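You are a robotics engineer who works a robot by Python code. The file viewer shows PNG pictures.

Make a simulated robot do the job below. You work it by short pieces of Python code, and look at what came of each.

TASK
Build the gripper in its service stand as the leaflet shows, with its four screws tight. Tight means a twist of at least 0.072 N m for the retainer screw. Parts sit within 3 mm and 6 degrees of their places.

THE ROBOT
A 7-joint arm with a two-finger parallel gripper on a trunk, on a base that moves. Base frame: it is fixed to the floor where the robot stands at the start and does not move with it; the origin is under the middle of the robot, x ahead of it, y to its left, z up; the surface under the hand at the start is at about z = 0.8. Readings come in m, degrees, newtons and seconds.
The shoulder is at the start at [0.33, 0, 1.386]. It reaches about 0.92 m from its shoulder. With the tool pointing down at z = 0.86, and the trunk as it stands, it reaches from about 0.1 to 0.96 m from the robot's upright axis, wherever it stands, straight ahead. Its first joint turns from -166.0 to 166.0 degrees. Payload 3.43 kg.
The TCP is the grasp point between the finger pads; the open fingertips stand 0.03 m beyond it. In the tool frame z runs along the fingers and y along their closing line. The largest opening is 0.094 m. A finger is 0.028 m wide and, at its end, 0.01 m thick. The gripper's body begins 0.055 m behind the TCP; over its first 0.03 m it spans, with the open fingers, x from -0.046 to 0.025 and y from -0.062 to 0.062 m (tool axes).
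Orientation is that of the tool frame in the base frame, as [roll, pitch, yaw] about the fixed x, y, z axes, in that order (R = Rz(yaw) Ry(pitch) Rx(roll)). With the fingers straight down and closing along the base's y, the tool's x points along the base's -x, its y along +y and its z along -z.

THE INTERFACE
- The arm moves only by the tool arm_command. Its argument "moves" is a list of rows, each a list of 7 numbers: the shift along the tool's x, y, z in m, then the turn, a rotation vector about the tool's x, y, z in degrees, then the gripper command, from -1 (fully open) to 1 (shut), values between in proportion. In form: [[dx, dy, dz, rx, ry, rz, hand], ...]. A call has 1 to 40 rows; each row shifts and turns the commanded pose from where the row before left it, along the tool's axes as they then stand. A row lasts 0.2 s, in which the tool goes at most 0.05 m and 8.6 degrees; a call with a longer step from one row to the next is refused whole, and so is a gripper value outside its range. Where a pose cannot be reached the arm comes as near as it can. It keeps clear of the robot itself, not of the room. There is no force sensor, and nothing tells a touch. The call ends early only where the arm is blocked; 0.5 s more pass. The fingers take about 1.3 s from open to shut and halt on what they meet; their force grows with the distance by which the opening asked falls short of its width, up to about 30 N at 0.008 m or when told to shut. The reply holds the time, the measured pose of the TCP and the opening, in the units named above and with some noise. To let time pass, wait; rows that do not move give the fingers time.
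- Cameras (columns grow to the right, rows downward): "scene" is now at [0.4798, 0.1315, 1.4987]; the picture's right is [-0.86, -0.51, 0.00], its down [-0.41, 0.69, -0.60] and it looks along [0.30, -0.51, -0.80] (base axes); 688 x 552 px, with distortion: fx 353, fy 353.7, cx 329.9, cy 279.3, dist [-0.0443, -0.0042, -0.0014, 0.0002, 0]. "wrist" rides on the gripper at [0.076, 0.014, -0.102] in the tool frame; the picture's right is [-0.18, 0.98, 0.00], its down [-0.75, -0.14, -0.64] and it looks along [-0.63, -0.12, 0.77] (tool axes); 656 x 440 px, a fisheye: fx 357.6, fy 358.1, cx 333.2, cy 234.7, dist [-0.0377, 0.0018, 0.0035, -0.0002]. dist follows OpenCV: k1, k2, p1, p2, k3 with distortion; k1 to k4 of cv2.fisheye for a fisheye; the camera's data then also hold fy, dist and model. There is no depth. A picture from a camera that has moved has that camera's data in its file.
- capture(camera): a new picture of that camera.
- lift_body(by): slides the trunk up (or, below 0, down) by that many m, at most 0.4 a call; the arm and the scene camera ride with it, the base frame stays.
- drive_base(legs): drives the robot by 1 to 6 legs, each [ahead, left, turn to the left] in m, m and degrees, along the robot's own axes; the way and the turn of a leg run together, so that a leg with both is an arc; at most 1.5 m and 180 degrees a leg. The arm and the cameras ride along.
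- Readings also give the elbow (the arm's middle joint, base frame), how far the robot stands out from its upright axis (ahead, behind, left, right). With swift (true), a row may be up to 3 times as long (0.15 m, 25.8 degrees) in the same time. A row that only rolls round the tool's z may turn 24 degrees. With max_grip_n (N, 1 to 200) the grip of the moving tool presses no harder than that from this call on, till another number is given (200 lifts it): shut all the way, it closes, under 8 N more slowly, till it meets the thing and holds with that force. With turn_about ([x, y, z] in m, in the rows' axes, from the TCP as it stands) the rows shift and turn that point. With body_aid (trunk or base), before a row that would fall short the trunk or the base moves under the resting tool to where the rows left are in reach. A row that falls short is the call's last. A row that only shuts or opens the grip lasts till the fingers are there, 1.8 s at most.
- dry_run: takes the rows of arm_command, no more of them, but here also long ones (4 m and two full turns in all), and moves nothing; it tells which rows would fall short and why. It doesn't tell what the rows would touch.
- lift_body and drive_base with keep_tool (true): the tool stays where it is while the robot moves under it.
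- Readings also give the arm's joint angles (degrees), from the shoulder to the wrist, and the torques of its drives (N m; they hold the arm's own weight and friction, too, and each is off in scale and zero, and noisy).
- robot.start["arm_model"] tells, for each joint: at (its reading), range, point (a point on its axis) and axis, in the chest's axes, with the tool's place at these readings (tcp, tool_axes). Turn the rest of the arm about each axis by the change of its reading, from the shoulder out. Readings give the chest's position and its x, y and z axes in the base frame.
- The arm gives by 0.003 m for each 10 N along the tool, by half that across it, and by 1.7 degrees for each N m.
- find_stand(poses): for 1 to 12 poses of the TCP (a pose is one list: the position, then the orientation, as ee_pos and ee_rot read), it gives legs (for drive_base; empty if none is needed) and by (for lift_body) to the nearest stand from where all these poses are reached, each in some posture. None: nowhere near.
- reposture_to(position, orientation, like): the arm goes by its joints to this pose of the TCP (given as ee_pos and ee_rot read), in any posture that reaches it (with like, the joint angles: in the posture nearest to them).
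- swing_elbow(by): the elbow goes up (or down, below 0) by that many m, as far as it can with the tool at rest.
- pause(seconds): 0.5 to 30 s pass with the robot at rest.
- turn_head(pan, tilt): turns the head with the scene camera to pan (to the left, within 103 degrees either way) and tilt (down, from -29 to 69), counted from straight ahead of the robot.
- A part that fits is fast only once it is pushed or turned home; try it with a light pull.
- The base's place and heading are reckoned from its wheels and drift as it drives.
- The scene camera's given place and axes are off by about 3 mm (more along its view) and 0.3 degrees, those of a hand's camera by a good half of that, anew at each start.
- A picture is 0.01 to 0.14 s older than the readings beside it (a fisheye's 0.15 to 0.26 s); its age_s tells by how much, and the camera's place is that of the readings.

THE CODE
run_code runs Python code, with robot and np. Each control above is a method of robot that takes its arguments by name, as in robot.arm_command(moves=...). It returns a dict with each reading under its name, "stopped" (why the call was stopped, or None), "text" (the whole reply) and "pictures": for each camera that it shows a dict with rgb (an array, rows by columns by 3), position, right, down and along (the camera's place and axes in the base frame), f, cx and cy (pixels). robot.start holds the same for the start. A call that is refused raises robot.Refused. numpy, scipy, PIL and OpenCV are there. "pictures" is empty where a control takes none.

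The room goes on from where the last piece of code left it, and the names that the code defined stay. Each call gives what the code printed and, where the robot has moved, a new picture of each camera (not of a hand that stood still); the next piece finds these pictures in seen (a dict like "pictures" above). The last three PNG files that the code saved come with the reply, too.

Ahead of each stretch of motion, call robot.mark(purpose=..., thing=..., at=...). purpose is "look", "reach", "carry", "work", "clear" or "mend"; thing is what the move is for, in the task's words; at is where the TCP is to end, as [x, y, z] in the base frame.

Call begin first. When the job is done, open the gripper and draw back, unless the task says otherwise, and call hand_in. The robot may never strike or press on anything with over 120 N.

Request:
begin()

```text
The code runs in /workdir/runs/start0.
time: 0.0
ee_pos: [0.7259, 0.1058, 1.0895]
ee_rot: [-179.9, 0.0, 180.0]
width: 0.0942
joint angles: [-70.2, 82.6, 98.5, 108.2, -80.2, -84.3, -39.1]
joint torques: [-0.15, 16.91, -10.63, 2.01, -1.0, -0.07, 0.09]
elbow: [0.4906, 0.334, 1.3339]
trunk travel left (down, up): [-0.581, 0.029]
robot x, y, heading: [0.0007, 0.0, -0.1]
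stands out: [0.814, 0.45, 0.407, 0.306]
chest position: [0.3284, 0.0008, 1.3867]
chest axes: [[1.0, 0.0, -0.0002], [0.0, 1.0, -0.0001], [0.0002, 0.0001, 1.0]]
head pan, tilt: [-59.5, 53.3]
at 0 s; pictures: scene, wrist
```

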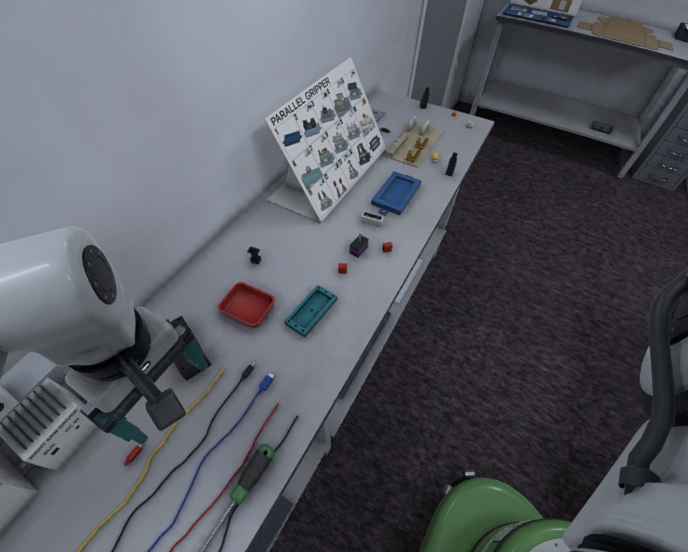

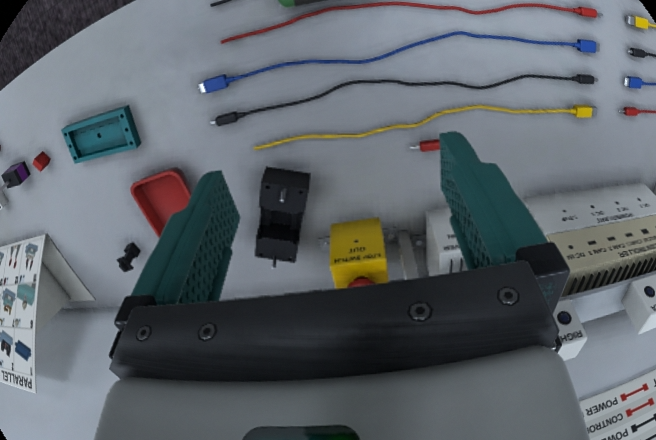

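```python
import cv2, os, json
from PIL import Image
print(os.getcwd())
st=robot.start
print({k:(v if k not in('pictures','text') else None) for k,v in st.items()})
for c,p in st['pictures'].items():
    print(c,{k:v for k,v in p.items() if k!='rgb'})
im=st['pictures']['scene']['rgb']
Image.fromarray(im).resize((688*2,552*2),Image.LANCZOS).save('s0.png')
Image.fromarray(im[40:260,250:490]).resize((240*5,220*5),Image.LANCZOS).save('s0crop.png')
```

```text
/workdir/runs/start0
{'stopped': None, 'text': None, 'time': 0.0, 'ee_pos': [0.7259, 0.1058, 1.0895], 'ee_rot': [-179.9, 0.0, 180.0], 'width': 0.0942, 'joint angles': [-70.2, 82.6, 98.5, 108.2, -80.2, -84.3, -39.1], 'joint torques': [-0.15, 16.91, -10.63, 2.01, -1.0, -0.07, 0.09], 'elbow': [0.4906, 0.334, 1.3339], 'trunk travel left (down, up)': [-0.581, 0.029], 'robot x, y, heading': [0.0007, 0.0, -0.1], 'stands out': [0.814, 0.45, 0.407, 0.306], 'chest position': [0.3284, 0.0008, 1.3867], 'chest axes': [[1.0, 0.0, -0.0002], [0.0, 1.0, -0.0001], [0.0002, 0.0001, 1.0]], 'head pan, tilt': [-59.5, 53.3], 'pictures': None, 'arm_model': {'at': [-70.22, 82.58, 98.5, 108.21, -80.25, -84.33, -39.06], 'range': [[-164.0, 164.0], [-66.0, 124.0], [-147.0, 147.0], [2.0, 147.0], [-164.0, 164.0], [-115.0, 115.0], [-172.0, 172.0]], 'point': [[-0.0003, -0.0002, 0.1003], [-0.0003, -0.0002, 0.0003], [0.0371, 0.1037, -0.0141], [0.159, 0.3328, -0.0531], [0.2631, 0.2959, -0.0698], [0.3954, 0.1056, -0.0919], [0.3954, 0.1056, -0.1619]], 'axis': [[0.0002, 0.0001, -1.0], [0.941, -0.3385, 0.0001], [0.3357, 0.9331, -0.129], [-0.1822, -0.07, -0.9808], [0.773, -0.6266, -0.0989], [-0.6297, -0.7768, -0.0002], [0.0001, 0.0002, -1.0]], 'slides': [False, False, False, False, False, False, False], 'tcp': [0.3954, 0.1056, -0.2969], 'tool_axes': [[-1.0, -0.0005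, -0.0001], [-0.0005, 1.0, 0.0002], [0.0001, 0.0002, -1.0]]}}
scene {'position': array([0.4798, 0.1315, 1.4987]), 'right': array([-8.613e-01, -5.082e-01,  2.000e-04]), 'down': array([-0.4075,  0.6904, -0.5977]), 'along': array([ 0.3036, -0.5149, -0.8017]), 'f': 353.0, 'cx': 329.9, 'cy': 279.3, 'fy': 353.7, 'dist': array([-0.0443, -0.0042, -0.0014,  0.0002,  0.    ]), 'model': 'radial', 'age_s': 0.103}
wrist {'position': array([0.6507, 0.1214, 1.1911]), 'right': array([0.1843, 0.9829, 0.002 ]), 'down': array([ 0.754 , -0.1427,  0.6412]), 'along': array([ 0.6305, -0.1167, -0.7674]), 'f': 357.6, 'cx': 333.2, 'cy': 234.7, 'fy': 358.1, 'dist': array([-0.0377,  0.0018,  0.0035, -0.0002]), 'model': 'fisheye', 'age_s': 0.211}
at 0 s; pictures: s0.png, s0crop.png
```

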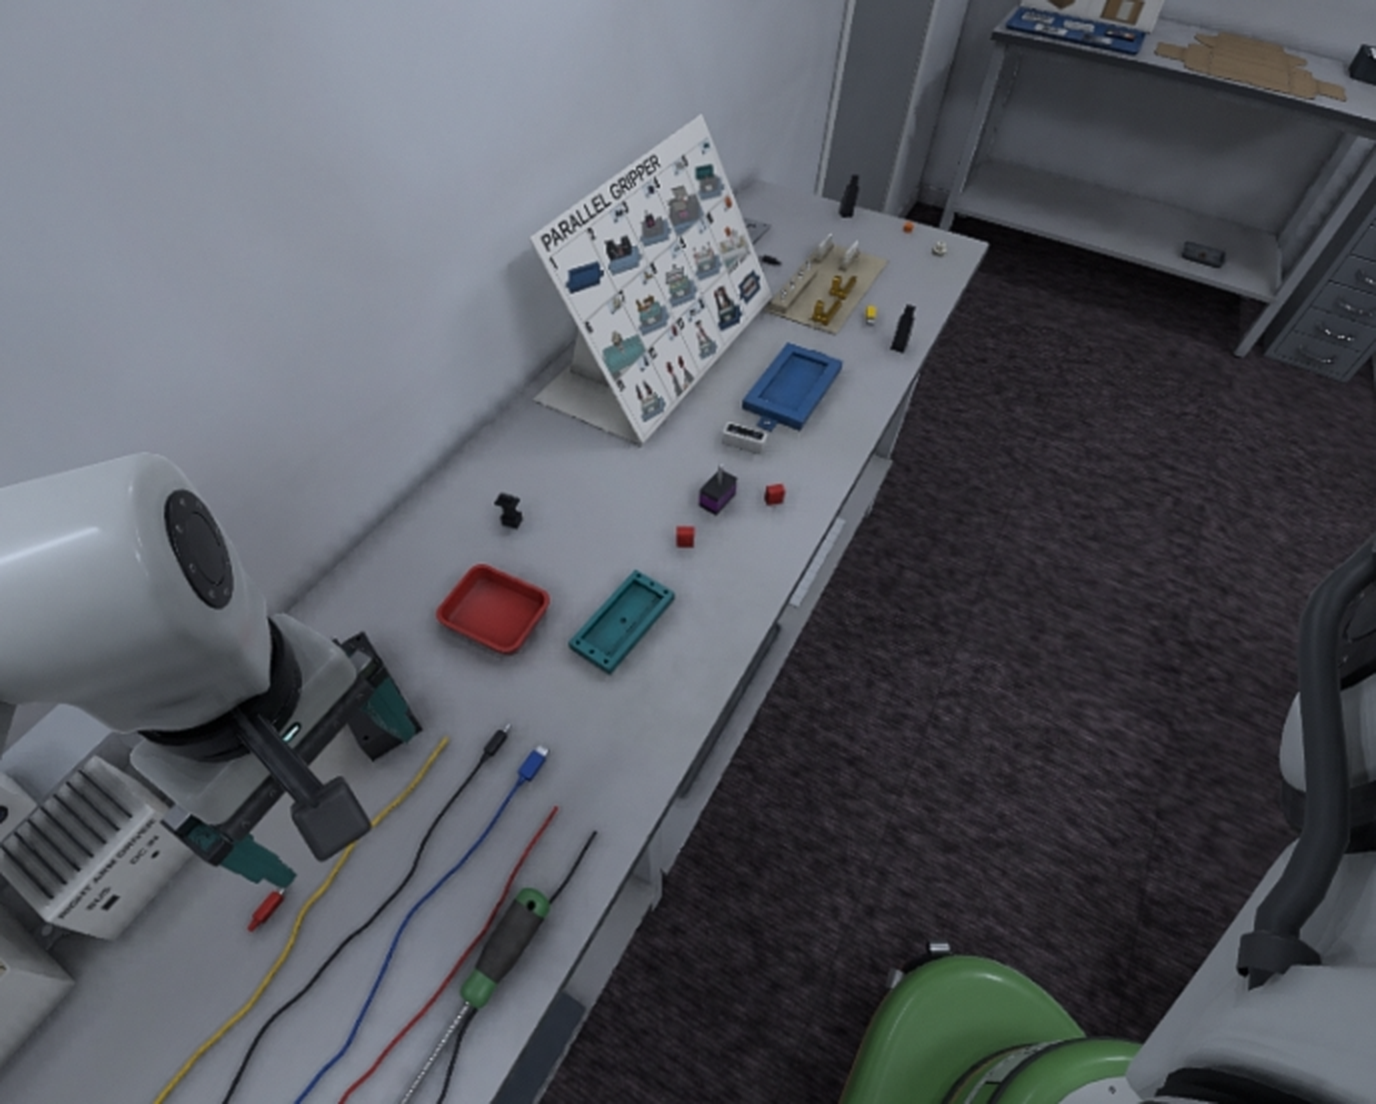

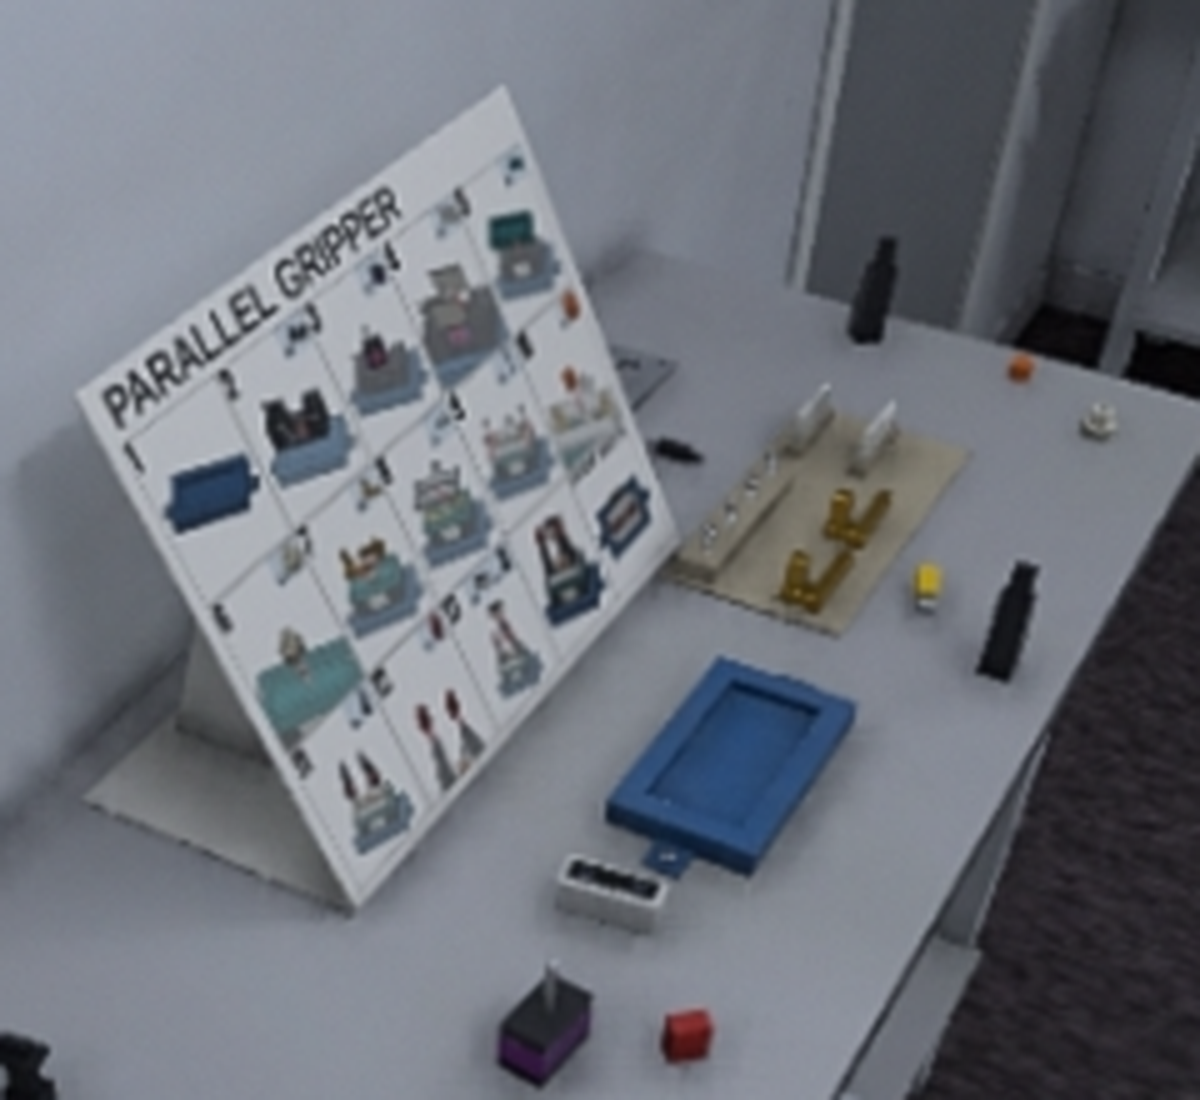

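```python
helpers = r'''
import numpy as np, cv2, pickle
from PIL import Image, ImageDraw
from scipy.spatial.transform import Rotation as Rot
def Kof(p): return np.array([[p['f'],0,p['cx']],[0,p['fy'],p['cy']],[0,0,1.]])
def Rof(p): return np.array([p['right'],p['down'],p['along']],float)  # world->cam
def rays(p,uv):
    uv=np.array(uv,float).reshape(-1,1,2)
    if p['model']=='fisheye':
        n=cv2.fisheye.undistortPoints(uv,Kof(p),np.array(p['dist'],float).reshape(4,1))
    else:
        n=cv2.undistortPointsIter(uv,Kof(p),np.array(p['dist'],float),None,None,(3,50,1e-9))
    n=n.reshape(-1,2)
    d=np.c_[n,np.ones(len(n))]@Rof(p)
    return d/np.linalg.norm(d,axis=1,keepdims=True)
def onz(p,uv,z):
    d=rays(p,uv); o=np.array(p['position'])
    t=(z-o[2])/d[:,2]
    r=o+d*t[:,None]
    return r[0] if np.array(uv).ndim==1 else r
def proj(p,X):
    X=np.array(X,float); one=X.ndim==1
    c=(X.reshape(-1,3)-np.array(p['position']))@Rof(p).T
    if p['model']=='fisheye':
        r=np.hypot(c[:,0],c[:,1]); th=np.arctan2(r,c[:,2]); k=p['dist']
        td=th*(1+k[0]*th**2+k[1]*th**4+k[2]*th**6+k[3]*th**8)
        s=td/np.maximum(r,1e-12)
        uv=np.c_[p['f']*c[:,0]*s+p['cx'],p['fy']*c[:,1]*s+p['cy']]
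    else:
        x=c[:,0]/c[:,2]; y=c[:,1]/c[:,2]; r2=x*x+y*y; k1,k2,p1,p2,k3=p['dist']
        f=1+k1*r2+k2*r2**2+k3*r2**3
        xd=x*f+2*p1*x*y+p2*(r2+2*x*x); yd=y*f+p1*(r2+2*y*y)+2*p2*x*y
        uv=np.c_[p['f']*xd+p['cx'],p['fy']*yd+p['cy']]
    return uv[0] if one else uv
def tri(obs):
    A=np.zeros((3,3));b=np.zeros(3)
    for p,uv in obs:
        d=rays(p,uv)[0];M=np.eye(3)-np.outer(d,d);A+=M;b+=M@np.array(p['position'])
    X=np.linalg.solve(A,b)
    return X,[np.round(proj(p,X)-np.array(uv),1) for p,uv in obs]
def crop(p,box,s,name,grid=True,pts=None,gain=1.0,gamma=1.0):
    im=p['rgb'] if isinstance(p,dict) else p
    x0,y0,x1,y1=[int(v) for v in box]
    x0=max(x0,0);y0=max(y0,0);x1=min(x1,im.shape[1]);y1=min(y1,im.shape[0])
    a=im[y0:y1,x0:x1].astype(float)
    a=np.clip(255*(a*gain/255)**gamma,0,255).astype(np.uint8)
    I=Image.fromarray(a).resize((int((x1-x0)*s),int((y1-y0)*s)),Image.BICUBIC)
    D=ImageDraw.Draw(I)
    if grid:
        stp=10 if s>=5 else (20 if s>=3 else 50)
        for x in range((x0//stp+1)*stp,x1,stp):
            X=(x-x0+.5)*s; D.line([X,0,X,8],fill=(255,255,0)); D.text((X+2,8),str(x),fill=(255,255,0))
        for y in range((y0//stp+1)*stp,y1,stp):
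            Y=(y-y0+.5)*s; D.line([0,Y,8,Y],fill=(255,255,0)); D.text((10,Y-5),str(y),fill=(255,255,0))
    if pts is not None:
        for u,v in np.array(pts).reshape(-1,2):
            X=(u-x0+.5)*s;Y=(v-y0+.5)*s
            D.line([X-5,Y,X+5,Y],fill=(0,255,0));D.line([X,Y-5,X,Y+5],fill=(0,255,0))
    if name: I.save(name)
    return I
'''
open('helpers.py','w').write(helpers); exec(helpers)
P0=robot.start['pictures']['scene']; W0=robot.start['pictures']['wrist']
for n,uv in dict(stand=(397,193),tray=(247,305),teal=(311,311),leafL=(321,221),leafR=(385,150),finger1=(450,175),finger2=(423,108),nut=(470,125),orange=(454,115),beige=(412,150),edge1=(494,122),edge2=(260,520),motor=(358,252),black=(256,263),driver=(254,475),wall=(200,258)).items():
    print(n,onz(P0,uv,0.8).round(3))
print(tri([(P0,(311.5,310.5)),(W0,(101,135))]))
print(tri([(P0,(223,370)),(W0,(256,148))]))
print(tri([(P0,(277.5,404)),(W0,(222,42))]))
```

```text
stand [ 0.735 -0.701  0.8  ]
tray [ 0.874 -0.153  0.8  ]
teal [ 0.736 -0.216  0.8  ]
leafL [ 0.87  -0.481  0.8  ]
leafR [ 0.862 -0.887  0.8  ]
finger1 [ 0.624 -0.87   0.8  ]
finger2 [ 0.855 -1.227  0.8  ]
nut [ 0.658 -1.202  0.8  ]
orange [ 0.733 -1.24   0.8  ]
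beige [ 0.782 -0.935  0.8  ]
edge1 [ 0.585 -1.273  0.8  ]
edge2 [0.591 0.173 0.8  ]
motor [ 0.726 -0.431  0.8  ]
black [ 0.934 -0.266  0.8  ]
driver [0.641 0.123 0.8  ]
wall [ 1.07  -0.205  0.8  ]
(array([ 0.73798618, -0.22066979,  0.79592565]), [array([-0.3, -0.4]), array([ 0.1, -0.8])])
(array([0.80638677, 0.00324277, 0.82474126]), [array([-0.4, -0.7]), array([ 0.2, -1.3])])
(array([ 0.67767432, -0.00270544,  0.80639255]), [array([-0. , -1.4]), array([ 1.6, -1.7])])
at 0 s; pictures: none, as the robot has not moved
```

```python
crop(W0,(0,80,400,400),3.2,'w0.png',gamma=0.7)
crop(P0,(200,200,420,350),6,'s0b.png',gamma=0.8)
crop(P0,(340,70,500,230),7,'s0c.png',gamma=0.8)
for n,uv in dict(housing=(282,225),estop=(358,255),clip=(128,258)).items(): print(n,onz(W0,uv,0.82).round(3))
```

```text
housing [0.926 0.001 0.82 ]
estop [0.999 0.093 0.82 ]
clip [ 0.942 -0.277  0.82 ]
at 0 s; pictures: w0.png, s0b.png, s0c.png
```

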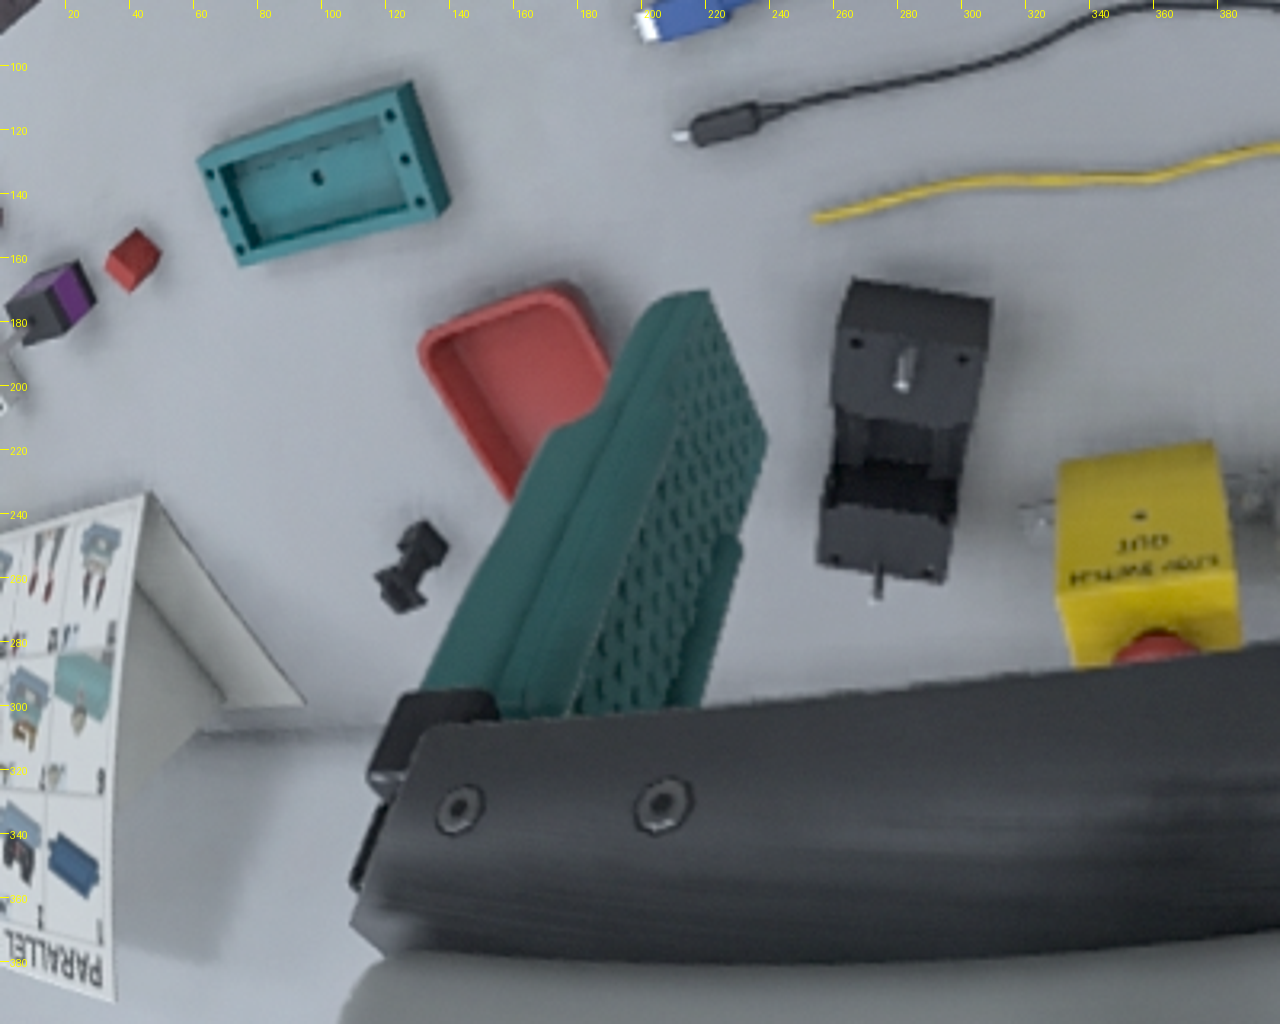

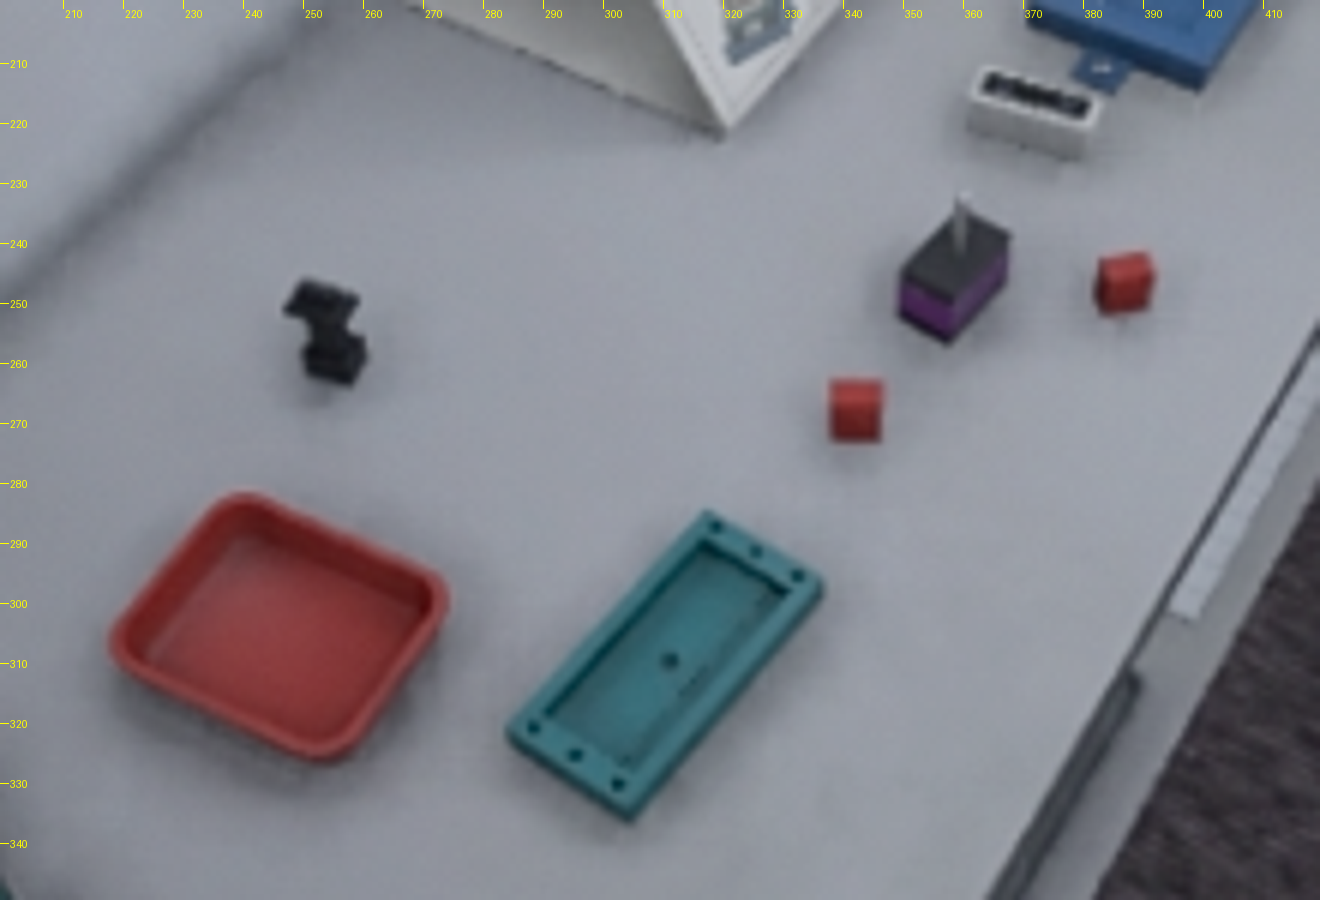

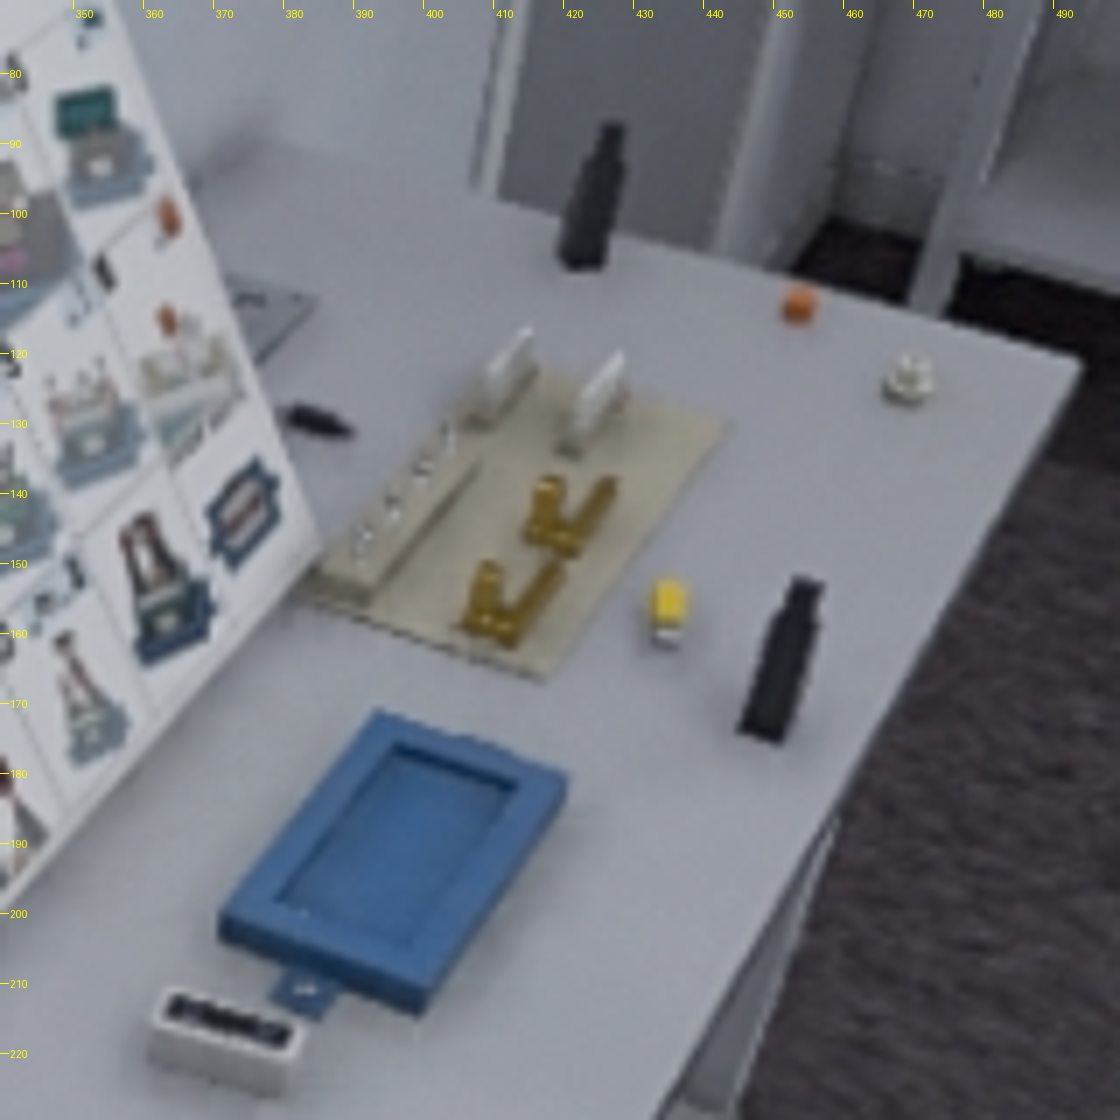

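```python
print(onz(P0,(470,478),0.15),onz(P0,(470,478),0.3))
LOG=[]
def keep(name,p):
    PICS[name]=p
    pickle.dump(PICS,open('pics.pkl','wb'))
PICS={'P0':P0,'W0':W0}
robot.mark(purpose='look',thing='leaflet',at=[0.756,-0.594,1.09])
r=robot.drive_base(legs=[[0.03,-0.70,0]])
print(r['text'])
```

```text
[ 0.14831748 -0.2491477   0.15      ] [ 0.18518437 -0.20681275  0.3       ]
time: 3.9
ee_pos: [0.7562, -0.5724, 1.0885]
ee_rot: [-180.0, 0.1, -179.3]
width: 0.0942
joint angles: [-70.2, 82.6, 98.5, 108.2, -80.2, -84.3, -39.1]
joint torques: [-0.28, 16.48, -10.53, 2.31, -1.01, 0.01, 0.14]
elbow: [0.5182, -0.3482, 1.3342]
trunk travel left (down, up): [-0.581, 0.029]
robot x, y, heading: [0.0321, -0.6899, 0.5]
stands out: [0.814, 0.45, 0.407, 0.318]
chest position: [0.3621, -0.6815, 1.3864]
chest axes: [[0.9999, 0.012, 0.0], [-0.012, 0.9999, -0.0002], [0.0, 0.0002, 1.0]]
head pan, tilt: [-59.5, 53.3]
at 4 s; pictures: scene, wrist
```

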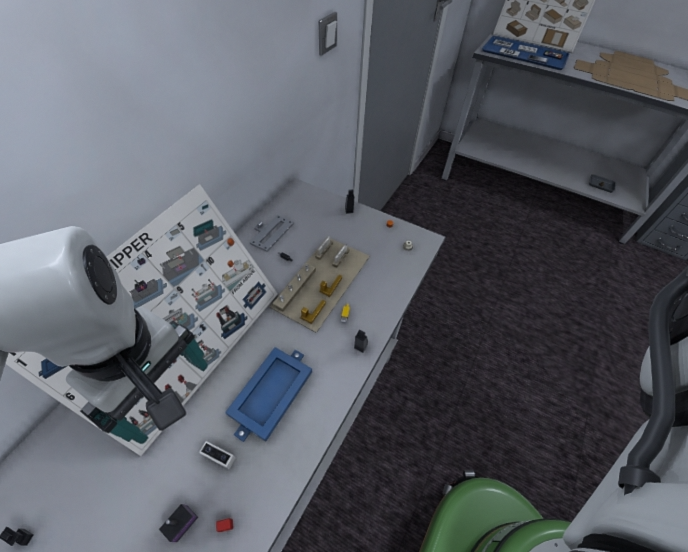

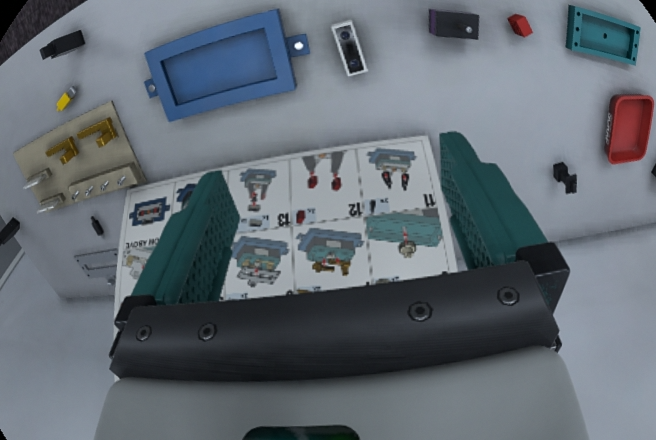

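```python
def avg(cam,n=6):
    ps=[robot.capture(camera=cam)['pictures'][cam] for i in range(n)]
    p=dict(ps[-1]); p['rgb']=np.mean([q['rgb'].astype(float) for q in ps],0).round().astype(np.uint8)
    for k in('position','right','down','along'): p[k]=np.mean([q[k] for q in ps],0)
    R=Rof(p);U,S,V=np.linalg.svd(R);R=U@V;p['right'],p['down'],p['along']=R
    p['spread']=np.std([q['position'] for q in ps],0)
    return p
r=robot.capture(camera='wrist'); print(r['text']); print(r.keys())
P1=avg('scene');W1=avg('wrist');keep('P1',P1);keep('W1',W1)
print(P1['spread'],W1['spread'],P1['position'],W1['position'])
print('TR',tri([(P0,(351.5,57.5)),(P1,(200,185))]))
print('BR',tri([(P0,(386,149)),(P1,(279,294))]))
print('BL',tri([(P0,(321,221)),(P1,(141,456)),(W1,(428,135))]))
crop(P1,(130,160,450,480),4,'a.png',gamma=0.85)
crop(np.ascontiguousarray(W1['rgb'][::-1,::-1]),(0,120,656,440),2.4,'b.png',grid=False,gamma=0.85)
```

```text
taken
dict_keys(['stopped', 'text', 'taken', 'pictures'])
[0. 0. 0.] [0.00000000e+00 1.11022302e-16 2.22044605e-16] [ 0.5105 -0.5492  1.4988] [ 0.6804 -0.5567  1.1904]
TR (array([ 1.00814475, -0.88870081,  1.06489254]), [array([-0.3, -0.5]), array([0.6, 0.7])])
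BR (array([ 0.8614611 , -0.89370859,  0.80059762]), [array([-0.1, -0.1]), array([0.1, 0.1])])
BL (array([ 0.86334161, -0.47212293,  0.80872768]), [array([0.4, 0.4]), array([ 0.7, -1.1]), array([1.7, 0.8])])
at 4 s; pictures: a.png, b.png
```

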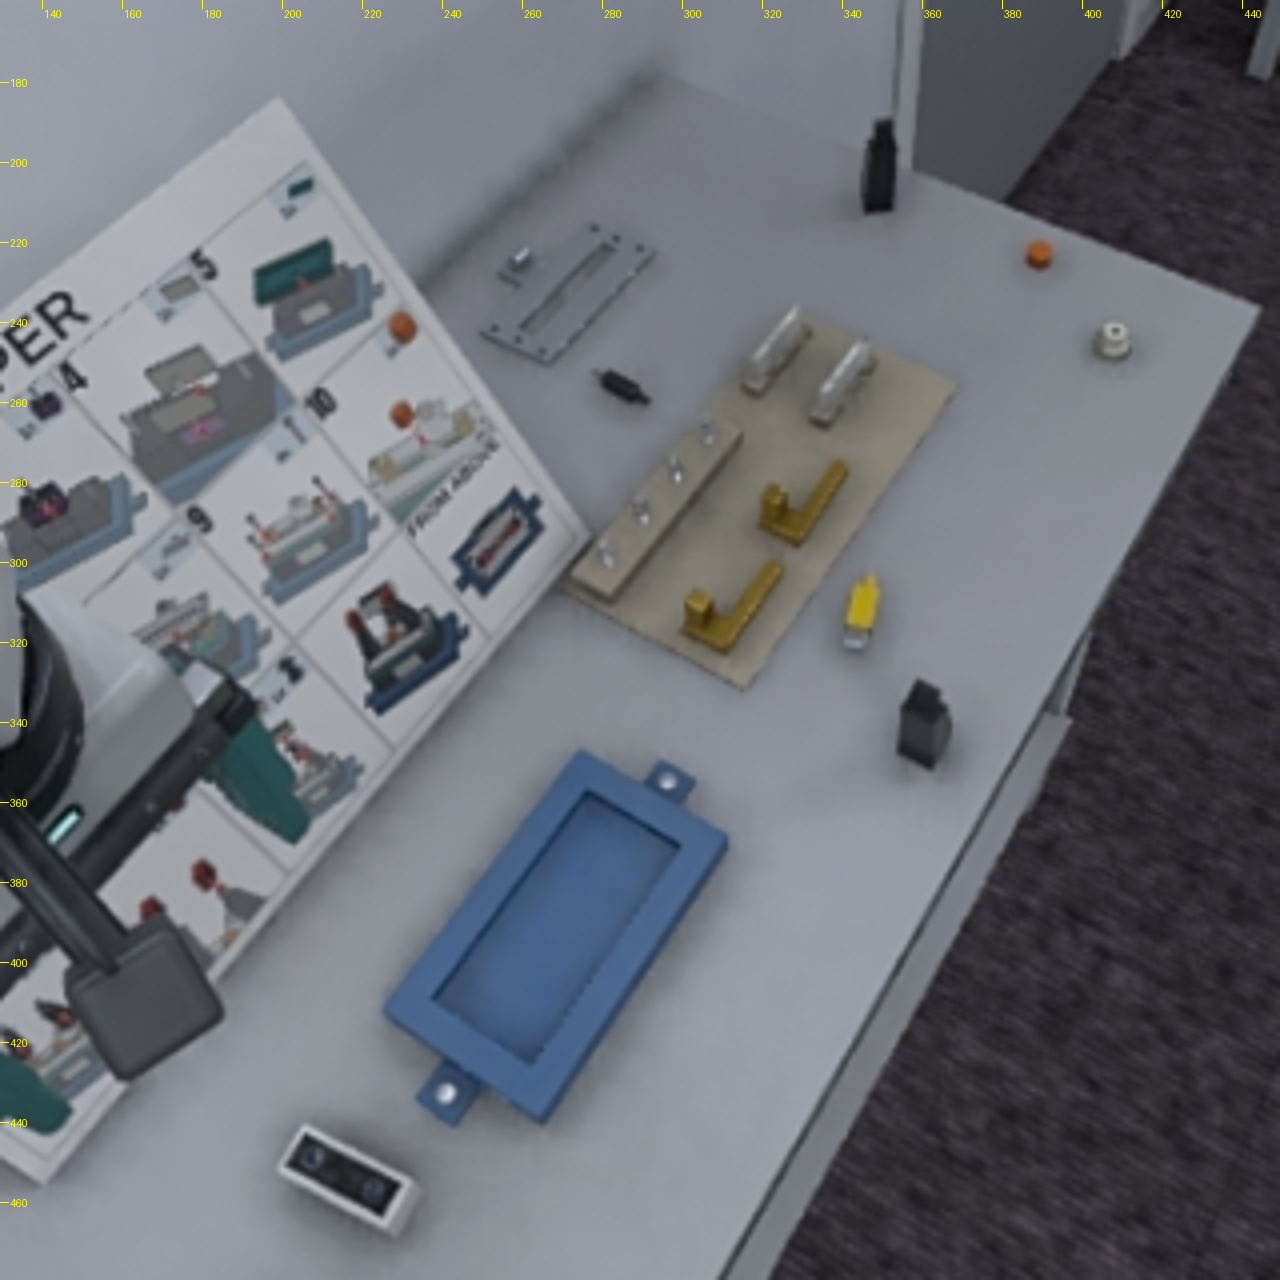

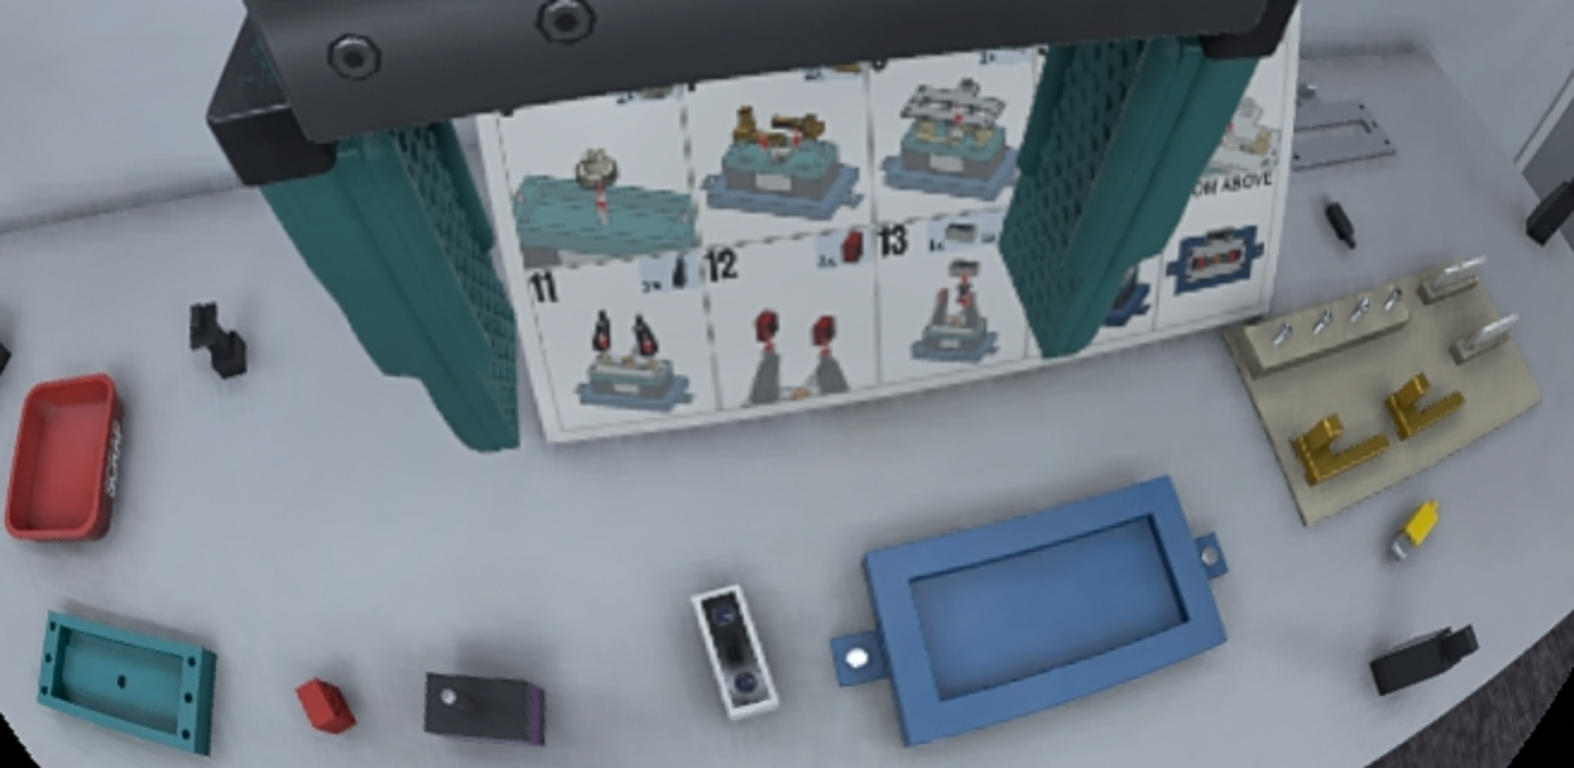

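```python
h2 = r'''
from scipy.spatial.transform import Slerp
def Rrpy(e): return Rot.from_euler('xyz',e,degrees=True).as_matrix()
def rpy(R): return Rot.from_matrix(R).as_euler('xyz',degrees=True)
def Rz(a): return Rot.from_euler('z',a,degrees=True).as_matrix()
def Ry(a): return Rot.from_euler('y',a,degrees=True).as_matrix()
def Rx(a): return Rot.from_euler('x',a,degrees=True).as_matrix()
RD=np.diag([-1.,1,-1])
def down(yaw=0,tilt=0,side=0):
    # yaw about vertical; tilt>0 points the fingers away from the camera side
    return Rz(yaw)@Ry(-tilt)@Rx(side)@RD
def hand_of(w): return float(np.clip(1-2*w/0.0942,-1,1))
def sync(r):
    S['p']=np.array(r['ee_pos'],float);S['R']=Rrpy(r['ee_rot']);S['last']=r
def plan(wps,v=0.04,w=7.5,blend=0.04,ease=True,p0=None,R0=None,h0=None):
    P=[S['p'] if p0 is None else p0];Rs=[S['R'] if R0 is None else R0];H=[S['h'] if h0 is None else h0]
    for q in wps:
        P.append(np.array(q[0],float) if q[0] is not None else P[-1]);Rs.append(q[1] if len(q)>1 and q[1] is not None else Rs[-1]);H.append(q[2] if len(q)>2 and q[2] is not None else H[-1])
    P=np.array(P)
    c=[max(np.linalg.norm(P[i+1]-P[i])/v,np.degrees(Rot.from_matrix(Rs[i].T@Rs[i+1]).magnitude())/w,1e-6) for i in range(len(P)-1)]
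    T=np.r_[0,np.cumsum(c)];sl=Slerp(T,Rot.from_matrix(np.array(Rs)))
    def pos(t):
        p=np.array([np.interp(t,T,P[:,k]) for k in range(3)])
        for i in range(1,len(P)-1):
            l0=np.linalg.norm(P[i]-P[i-1]);l1=np.linalg.norm(P[i+1]-P[i])
            if l0<1e-6 or l1<1e-6 or blend<=0: continue
            b=min(blend,l0*.5,l1*.5);t0=T[i]-c[i-1]*b/l0;t1=T[i]+c[i]*b/l1
            if t0<t<t1:
                s=(t-t0)/(t1-t0);A=P[i]+(P[i-1]-P[i])*b/l0;B=P[i]+(P[i+1]-P[i])*b/l1
                p=(1-s)**2*A+2*s*(1-s)*P[i]+s*s*B
        return p
    n=max(1,int(np.ceil(T[-1]-1e-6)))
    if ease and n>=3:
        n+=1;wt=np.ones(n);wt[0]=.55;wt[-1]=.45
    else: wt=np.ones(n)
    ts=np.cumsum(wt)/wt.sum()*T[-1];ts[-1]=T[-1]
    rows=[];p=P[0];R=Rs[0]
    for t in ts:
        p2=pos(t);R2=sl([t])[0].as_matrix()
        rows.append([*(R.T@(p2-p)),*np.degrees(Rot.from_matrix(R.T@R2).as_rotvec()),float(np.interp(t,T,H))])
        p,R=p2,R2
    return [[float(x) for x in r] for r in rows],p,R,H[-1]
def report(r):
    pm=np.array(r['ee_pos']);Rm=Rrpy(r['ee_rot'])
    print('t',r['time'],'pos',r['ee_pos'],'rot',r['ee_rot'],'w',r['width'],'err mm',((pm-S['p'])*1000).round(1),'deg',np.degrees(Rot.from_matrix(Rm@S['R'].T).as_rotvec()).round(2),'stop',r['stopped'])
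    print('   q',r['joint angles'],'tq',r['joint torques'])
def send(rows,p,R,h,quiet=False,**kw):
    for i in range(0,len(rows),40):
        r=robot.arm_command(moves=rows[i:i+40],**kw)
        if r['stopped']: break
    S['p'],S['R'],S['h'],S['last']=p,R,h,r
    if not quiet or r['stopped']: report(r)
    if r['stopped']:
        print(r['text']);sync(r)
    return r
def go(wps,v=0.04,w=7.5,blend=0.04,ease=True,hold=0,quiet=False,**kw):
    rows,p,R,h=plan(wps,v,w,blend,ease)
    rows+=[[0,0,0,0,0,0,h]]*hold
    return send(rows,p,R,h,quiet,**kw)
def dry(wps,**kw):
    rows,p,R,h=plan(wps,**kw)
    r=robot.dry_run(moves=rows[:40]);print(len(rows),r['text']);return r
def grip(h,**kw):
    return send([[0,0,0,0,0,0,h]],S['p'],S['R'],h,**kw)
'''
open('h2.py','w').write(h2);S={'h':-1.0};exec(h2)
S['p']=np.array([0.7562,-0.5724,1.0885]);S['R']=Rrpy([-180,0.1,-179.3])
# camera in the tool frame
R0=Rrpy(robot.start['ee_rot']);CT=R0.T@(W0['position']-np.array(robot.start['ee_pos']));CR=Rof(W0)@R0
print(CT,CR, S['R'].T@(W1['position']-S['p']),Rof(W1)@S['R'])
def campose(p,R):
    q=dict(W0);q['position']=p+R@CT;q['right'],q['down'],q['along']=CR@R.T;return q
LN=np.array([-0.876,0,0.483]);LU=np.array([0,-1.,0]);LV=np.array([0.483,0,0.876]);LO=np.array([0.862,-0.472,0.80])
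def lookpose(u,v,d,px=(340,135)):
    T=LO+u*LU+v*LV;C=T+d*LN
    dc=Rof(W0)@rays(W0,px)[0]
    Rc,_=Rot.align_vectors([-LN,[0,1,0]],[CR.T@dc,CR[0]],weights=[100,1])
    R=Rc.as_matrix();return C-R@CT,R
pA,RA=lookpose(0.13,0.175,0.2)
print(pA,rpy(RA))
for x in(-.014,.014):
  for y in(-.057,.057): print(LN@(pA+RA@np.array([x,y,.03])-LO))
dry([(pA,RA)])
```

```text
[ 0.0752      0.01542265 -0.10162707] [[-0.1843      0.98289501 -0.00371548]
 [-0.754      -0.14381889 -0.64094997]
 [-0.6305     -0.11536046  0.76760251]] [ 0.07542457  0.01662488 -0.1020318 ] [[-1.83110042e-01  9.83092186e-01 -6.83138007e-04]
 [-7.56488334e-01 -1.41346692e-01 -6.38550321e-01]
 [-6.27850390e-01 -1.16408190e-01  7.69579769e-01]]
[ 0.89389672 -0.60597958  1.01553001] [-171.1900439    36.36988091 -167.31134481]
0.040078652081579506
0.0461165328300009
0.051326726680185904
0.057364607428607356
7 every row is in reach
at 4 s; pictures: scene, wrist
```

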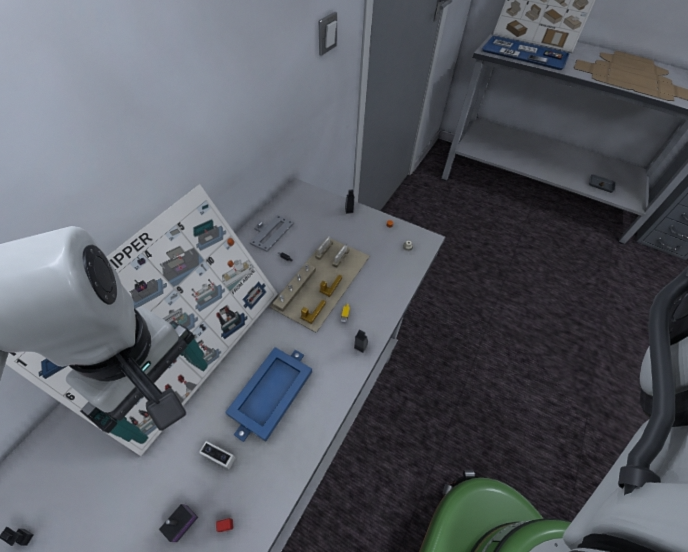

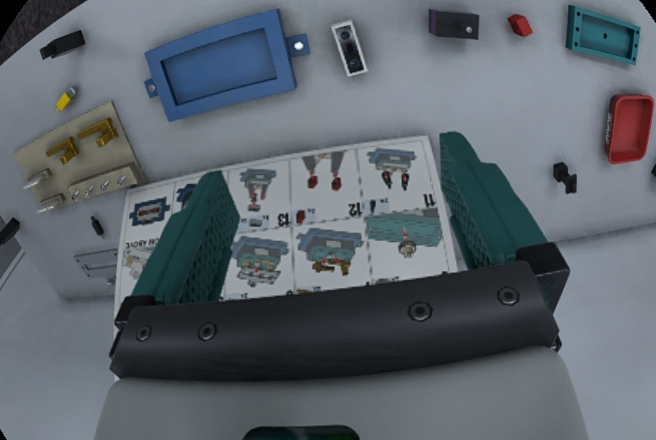

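```python
def ortho(p,O,U,V,ur,vr,res):
    us=np.arange(ur[0],ur[1],res);vs=np.arange(vr[1],vr[0],-res)
    uu,vv=np.meshgrid(us,vs)
    X=O+uu[...,None]*U+vv[...,None]*V
    uv=proj(p,X.reshape(-1,3)).reshape(*uu.shape,2).astype(np.float32)
    return cv2.remap(p['rgb'],uv[...,0],uv[...,1],cv2.INTER_LANCZOS4)
robot.mark(purpose='look',thing='leaflet',at=pA.tolist())
r=go([(pA,RA)])
print(list(r['pictures']))
L1=avg('wrist',8);keep('L1',L1)
Image.fromarray(ortho(L1,LO,LU,LV,(0,0.28),(0.07,0.29),0.0002)).save('a.png')
```

```text
t 5.7 pos [0.8953, -0.6039, 1.0156] rot [-171.4, 36.0, -167.4] w 0.0942 err mm [1.4 2.1 0.1] deg [0.08 0.4  0.04] stop None
   q [-67.0, 66.7, 98.2, 102.6, -41.5, -58.4, -54.2] tq [-0.21, 15.38, -10.52, 4.79, -0.4, 0.34, 0.07]
[]
at 6 s; pictures: scene, wrist, a.png
```

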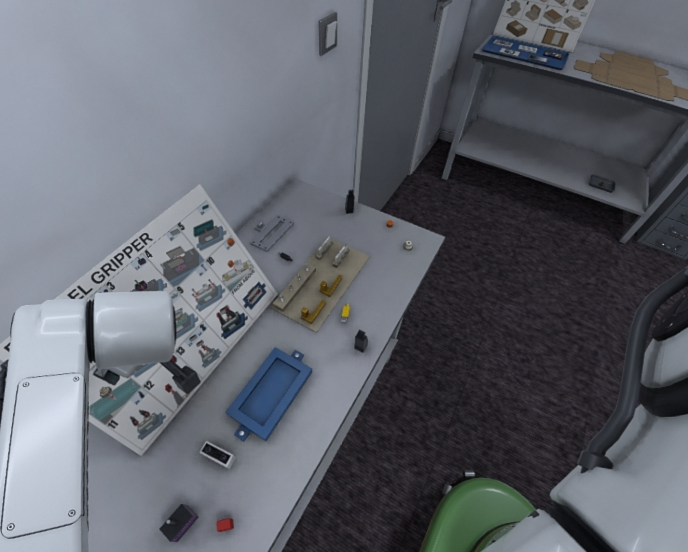

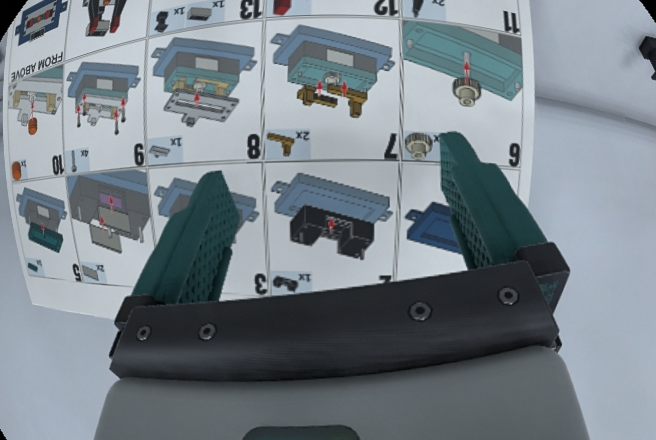

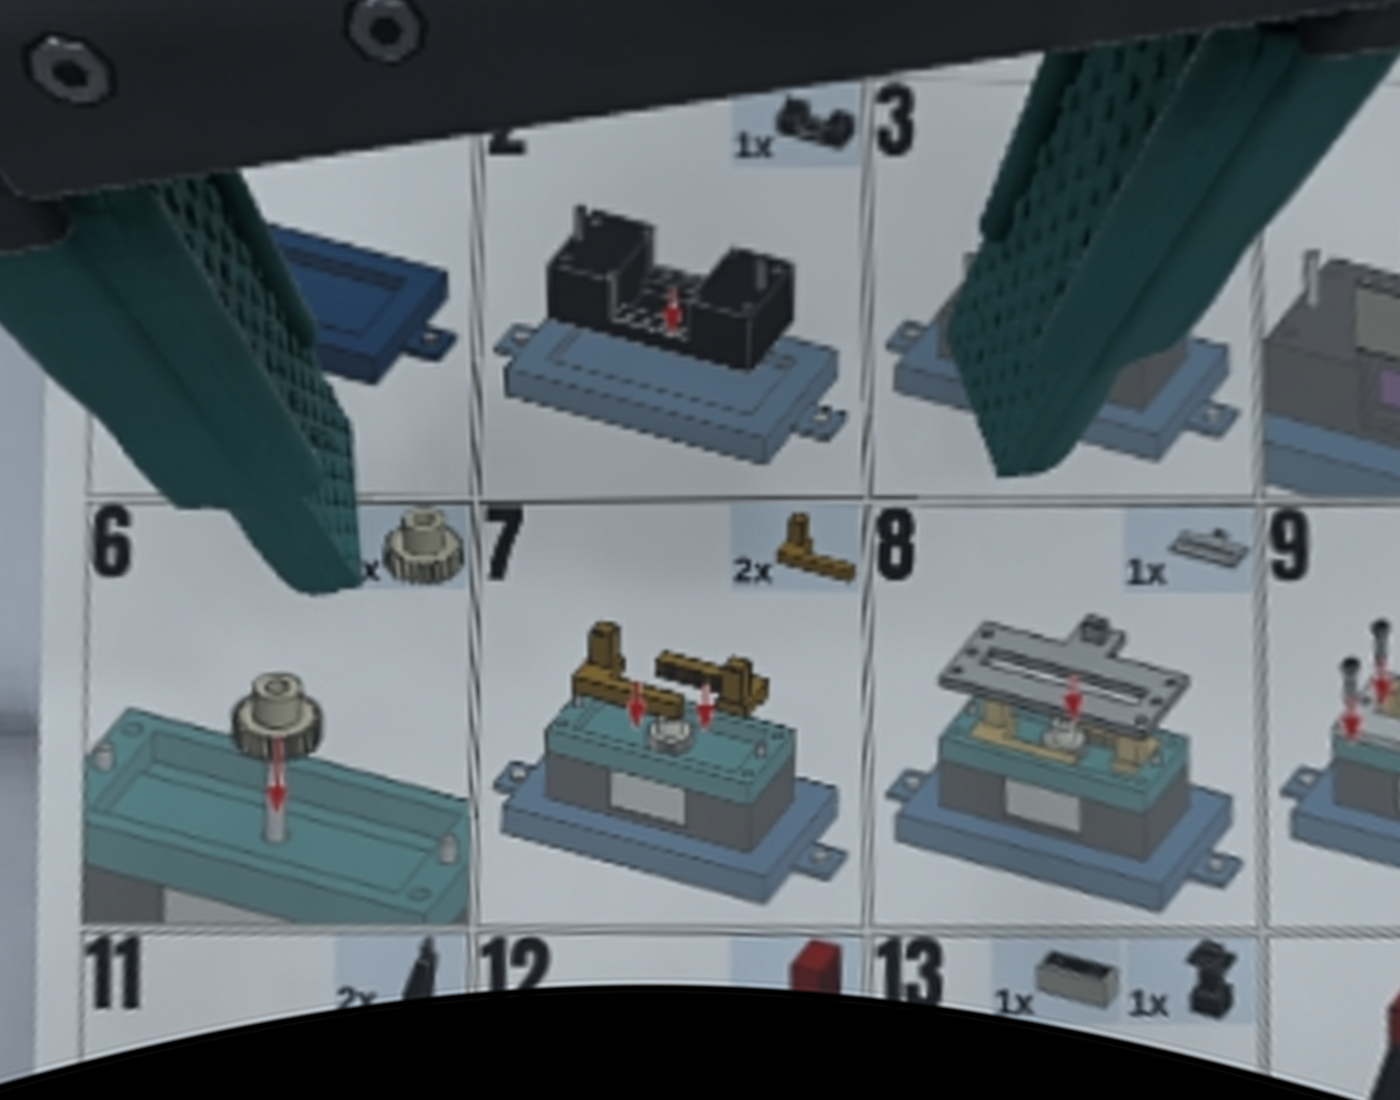

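```python
pB,RB=lookpose(0.29,0.25,0.19)
robot.mark(purpose='look',thing='leaflet',at=pB.tolist())
go([(pB,RB)]);L2=avg('wrist',8);keep('L2',L2)
Image.fromarray(ortho(L2,LO,LU,LV,(0.165,0.42),(0.16,0.27),0.00015)).save('a.png')
pC,RC=lookpose(0.335,0.165,0.185)
robot.mark(purpose='look',thing='leaflet',at=pC.tolist())
go([(pC,RC)]);L3=avg('wrist',8);keep('L3',L3)
Image.fromarray(ortho(L3,LO,LU,LV,(0.165,0.42),(0.08,0.26),0.00015)).save('b.png')
pD,RD_=lookpose(0.29,0.085,0.185)
robot.mark(purpose='look',thing='leaflet',at=pD.tolist())
go([(pD,RD_)]);L4=avg('wrist',8);keep('L4',L4)
Image.fromarray(ortho(L4,LO,LU,LV,(0.165,0.42),(0.0,0.18),0.00015)).save('c.png')
```

```text
t 7.3 pos [0.94, -0.7646, 1.076] rot [-171.5, 36.0, -167.4] w 0.0942 err mm [ 1.1  1.4 -0.4] deg [0.16 0.42 0.09] stop None
   q [-41.5, 68.3, 86.9, 98.9, -39.0, -74.2, -67.3] tq [-0.63, 17.5, -10.5, 4.23, -0.28, 0.4, 0.15]
t 8.6 pos [0.902, -0.8094, 0.9981] rot [-171.4, 36.0, -167.5] w 0.0942 err mm [-0.2  1.6 -1.4] deg [ 0.08  0.4  -0.06] stop None
   q [-38.4, 61.0, 93.1, 99.6, -28.5, -73.6, -74.8] tq [-0.19, 16.41, -10.13, 4.88, -0.31, 0.22, 0.11]
t 9.9 pos [0.8632, -0.7653, 0.9272] rot [-171.2, 36.2, -167.4] w 0.0942 err mm [-0.4  0.7 -2.2] deg [-0.03  0.17 -0.08] stop None
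   q [-48.9, 56.4, 103.6, 102.0, -21.4, -66.6, -75.9] tq [0.03, 14.06, -9.07, 6.16, -0.34, 0.17, 0.08]
at 10 s; pictures: scene, wrist, a.png, b.png, c.png
```

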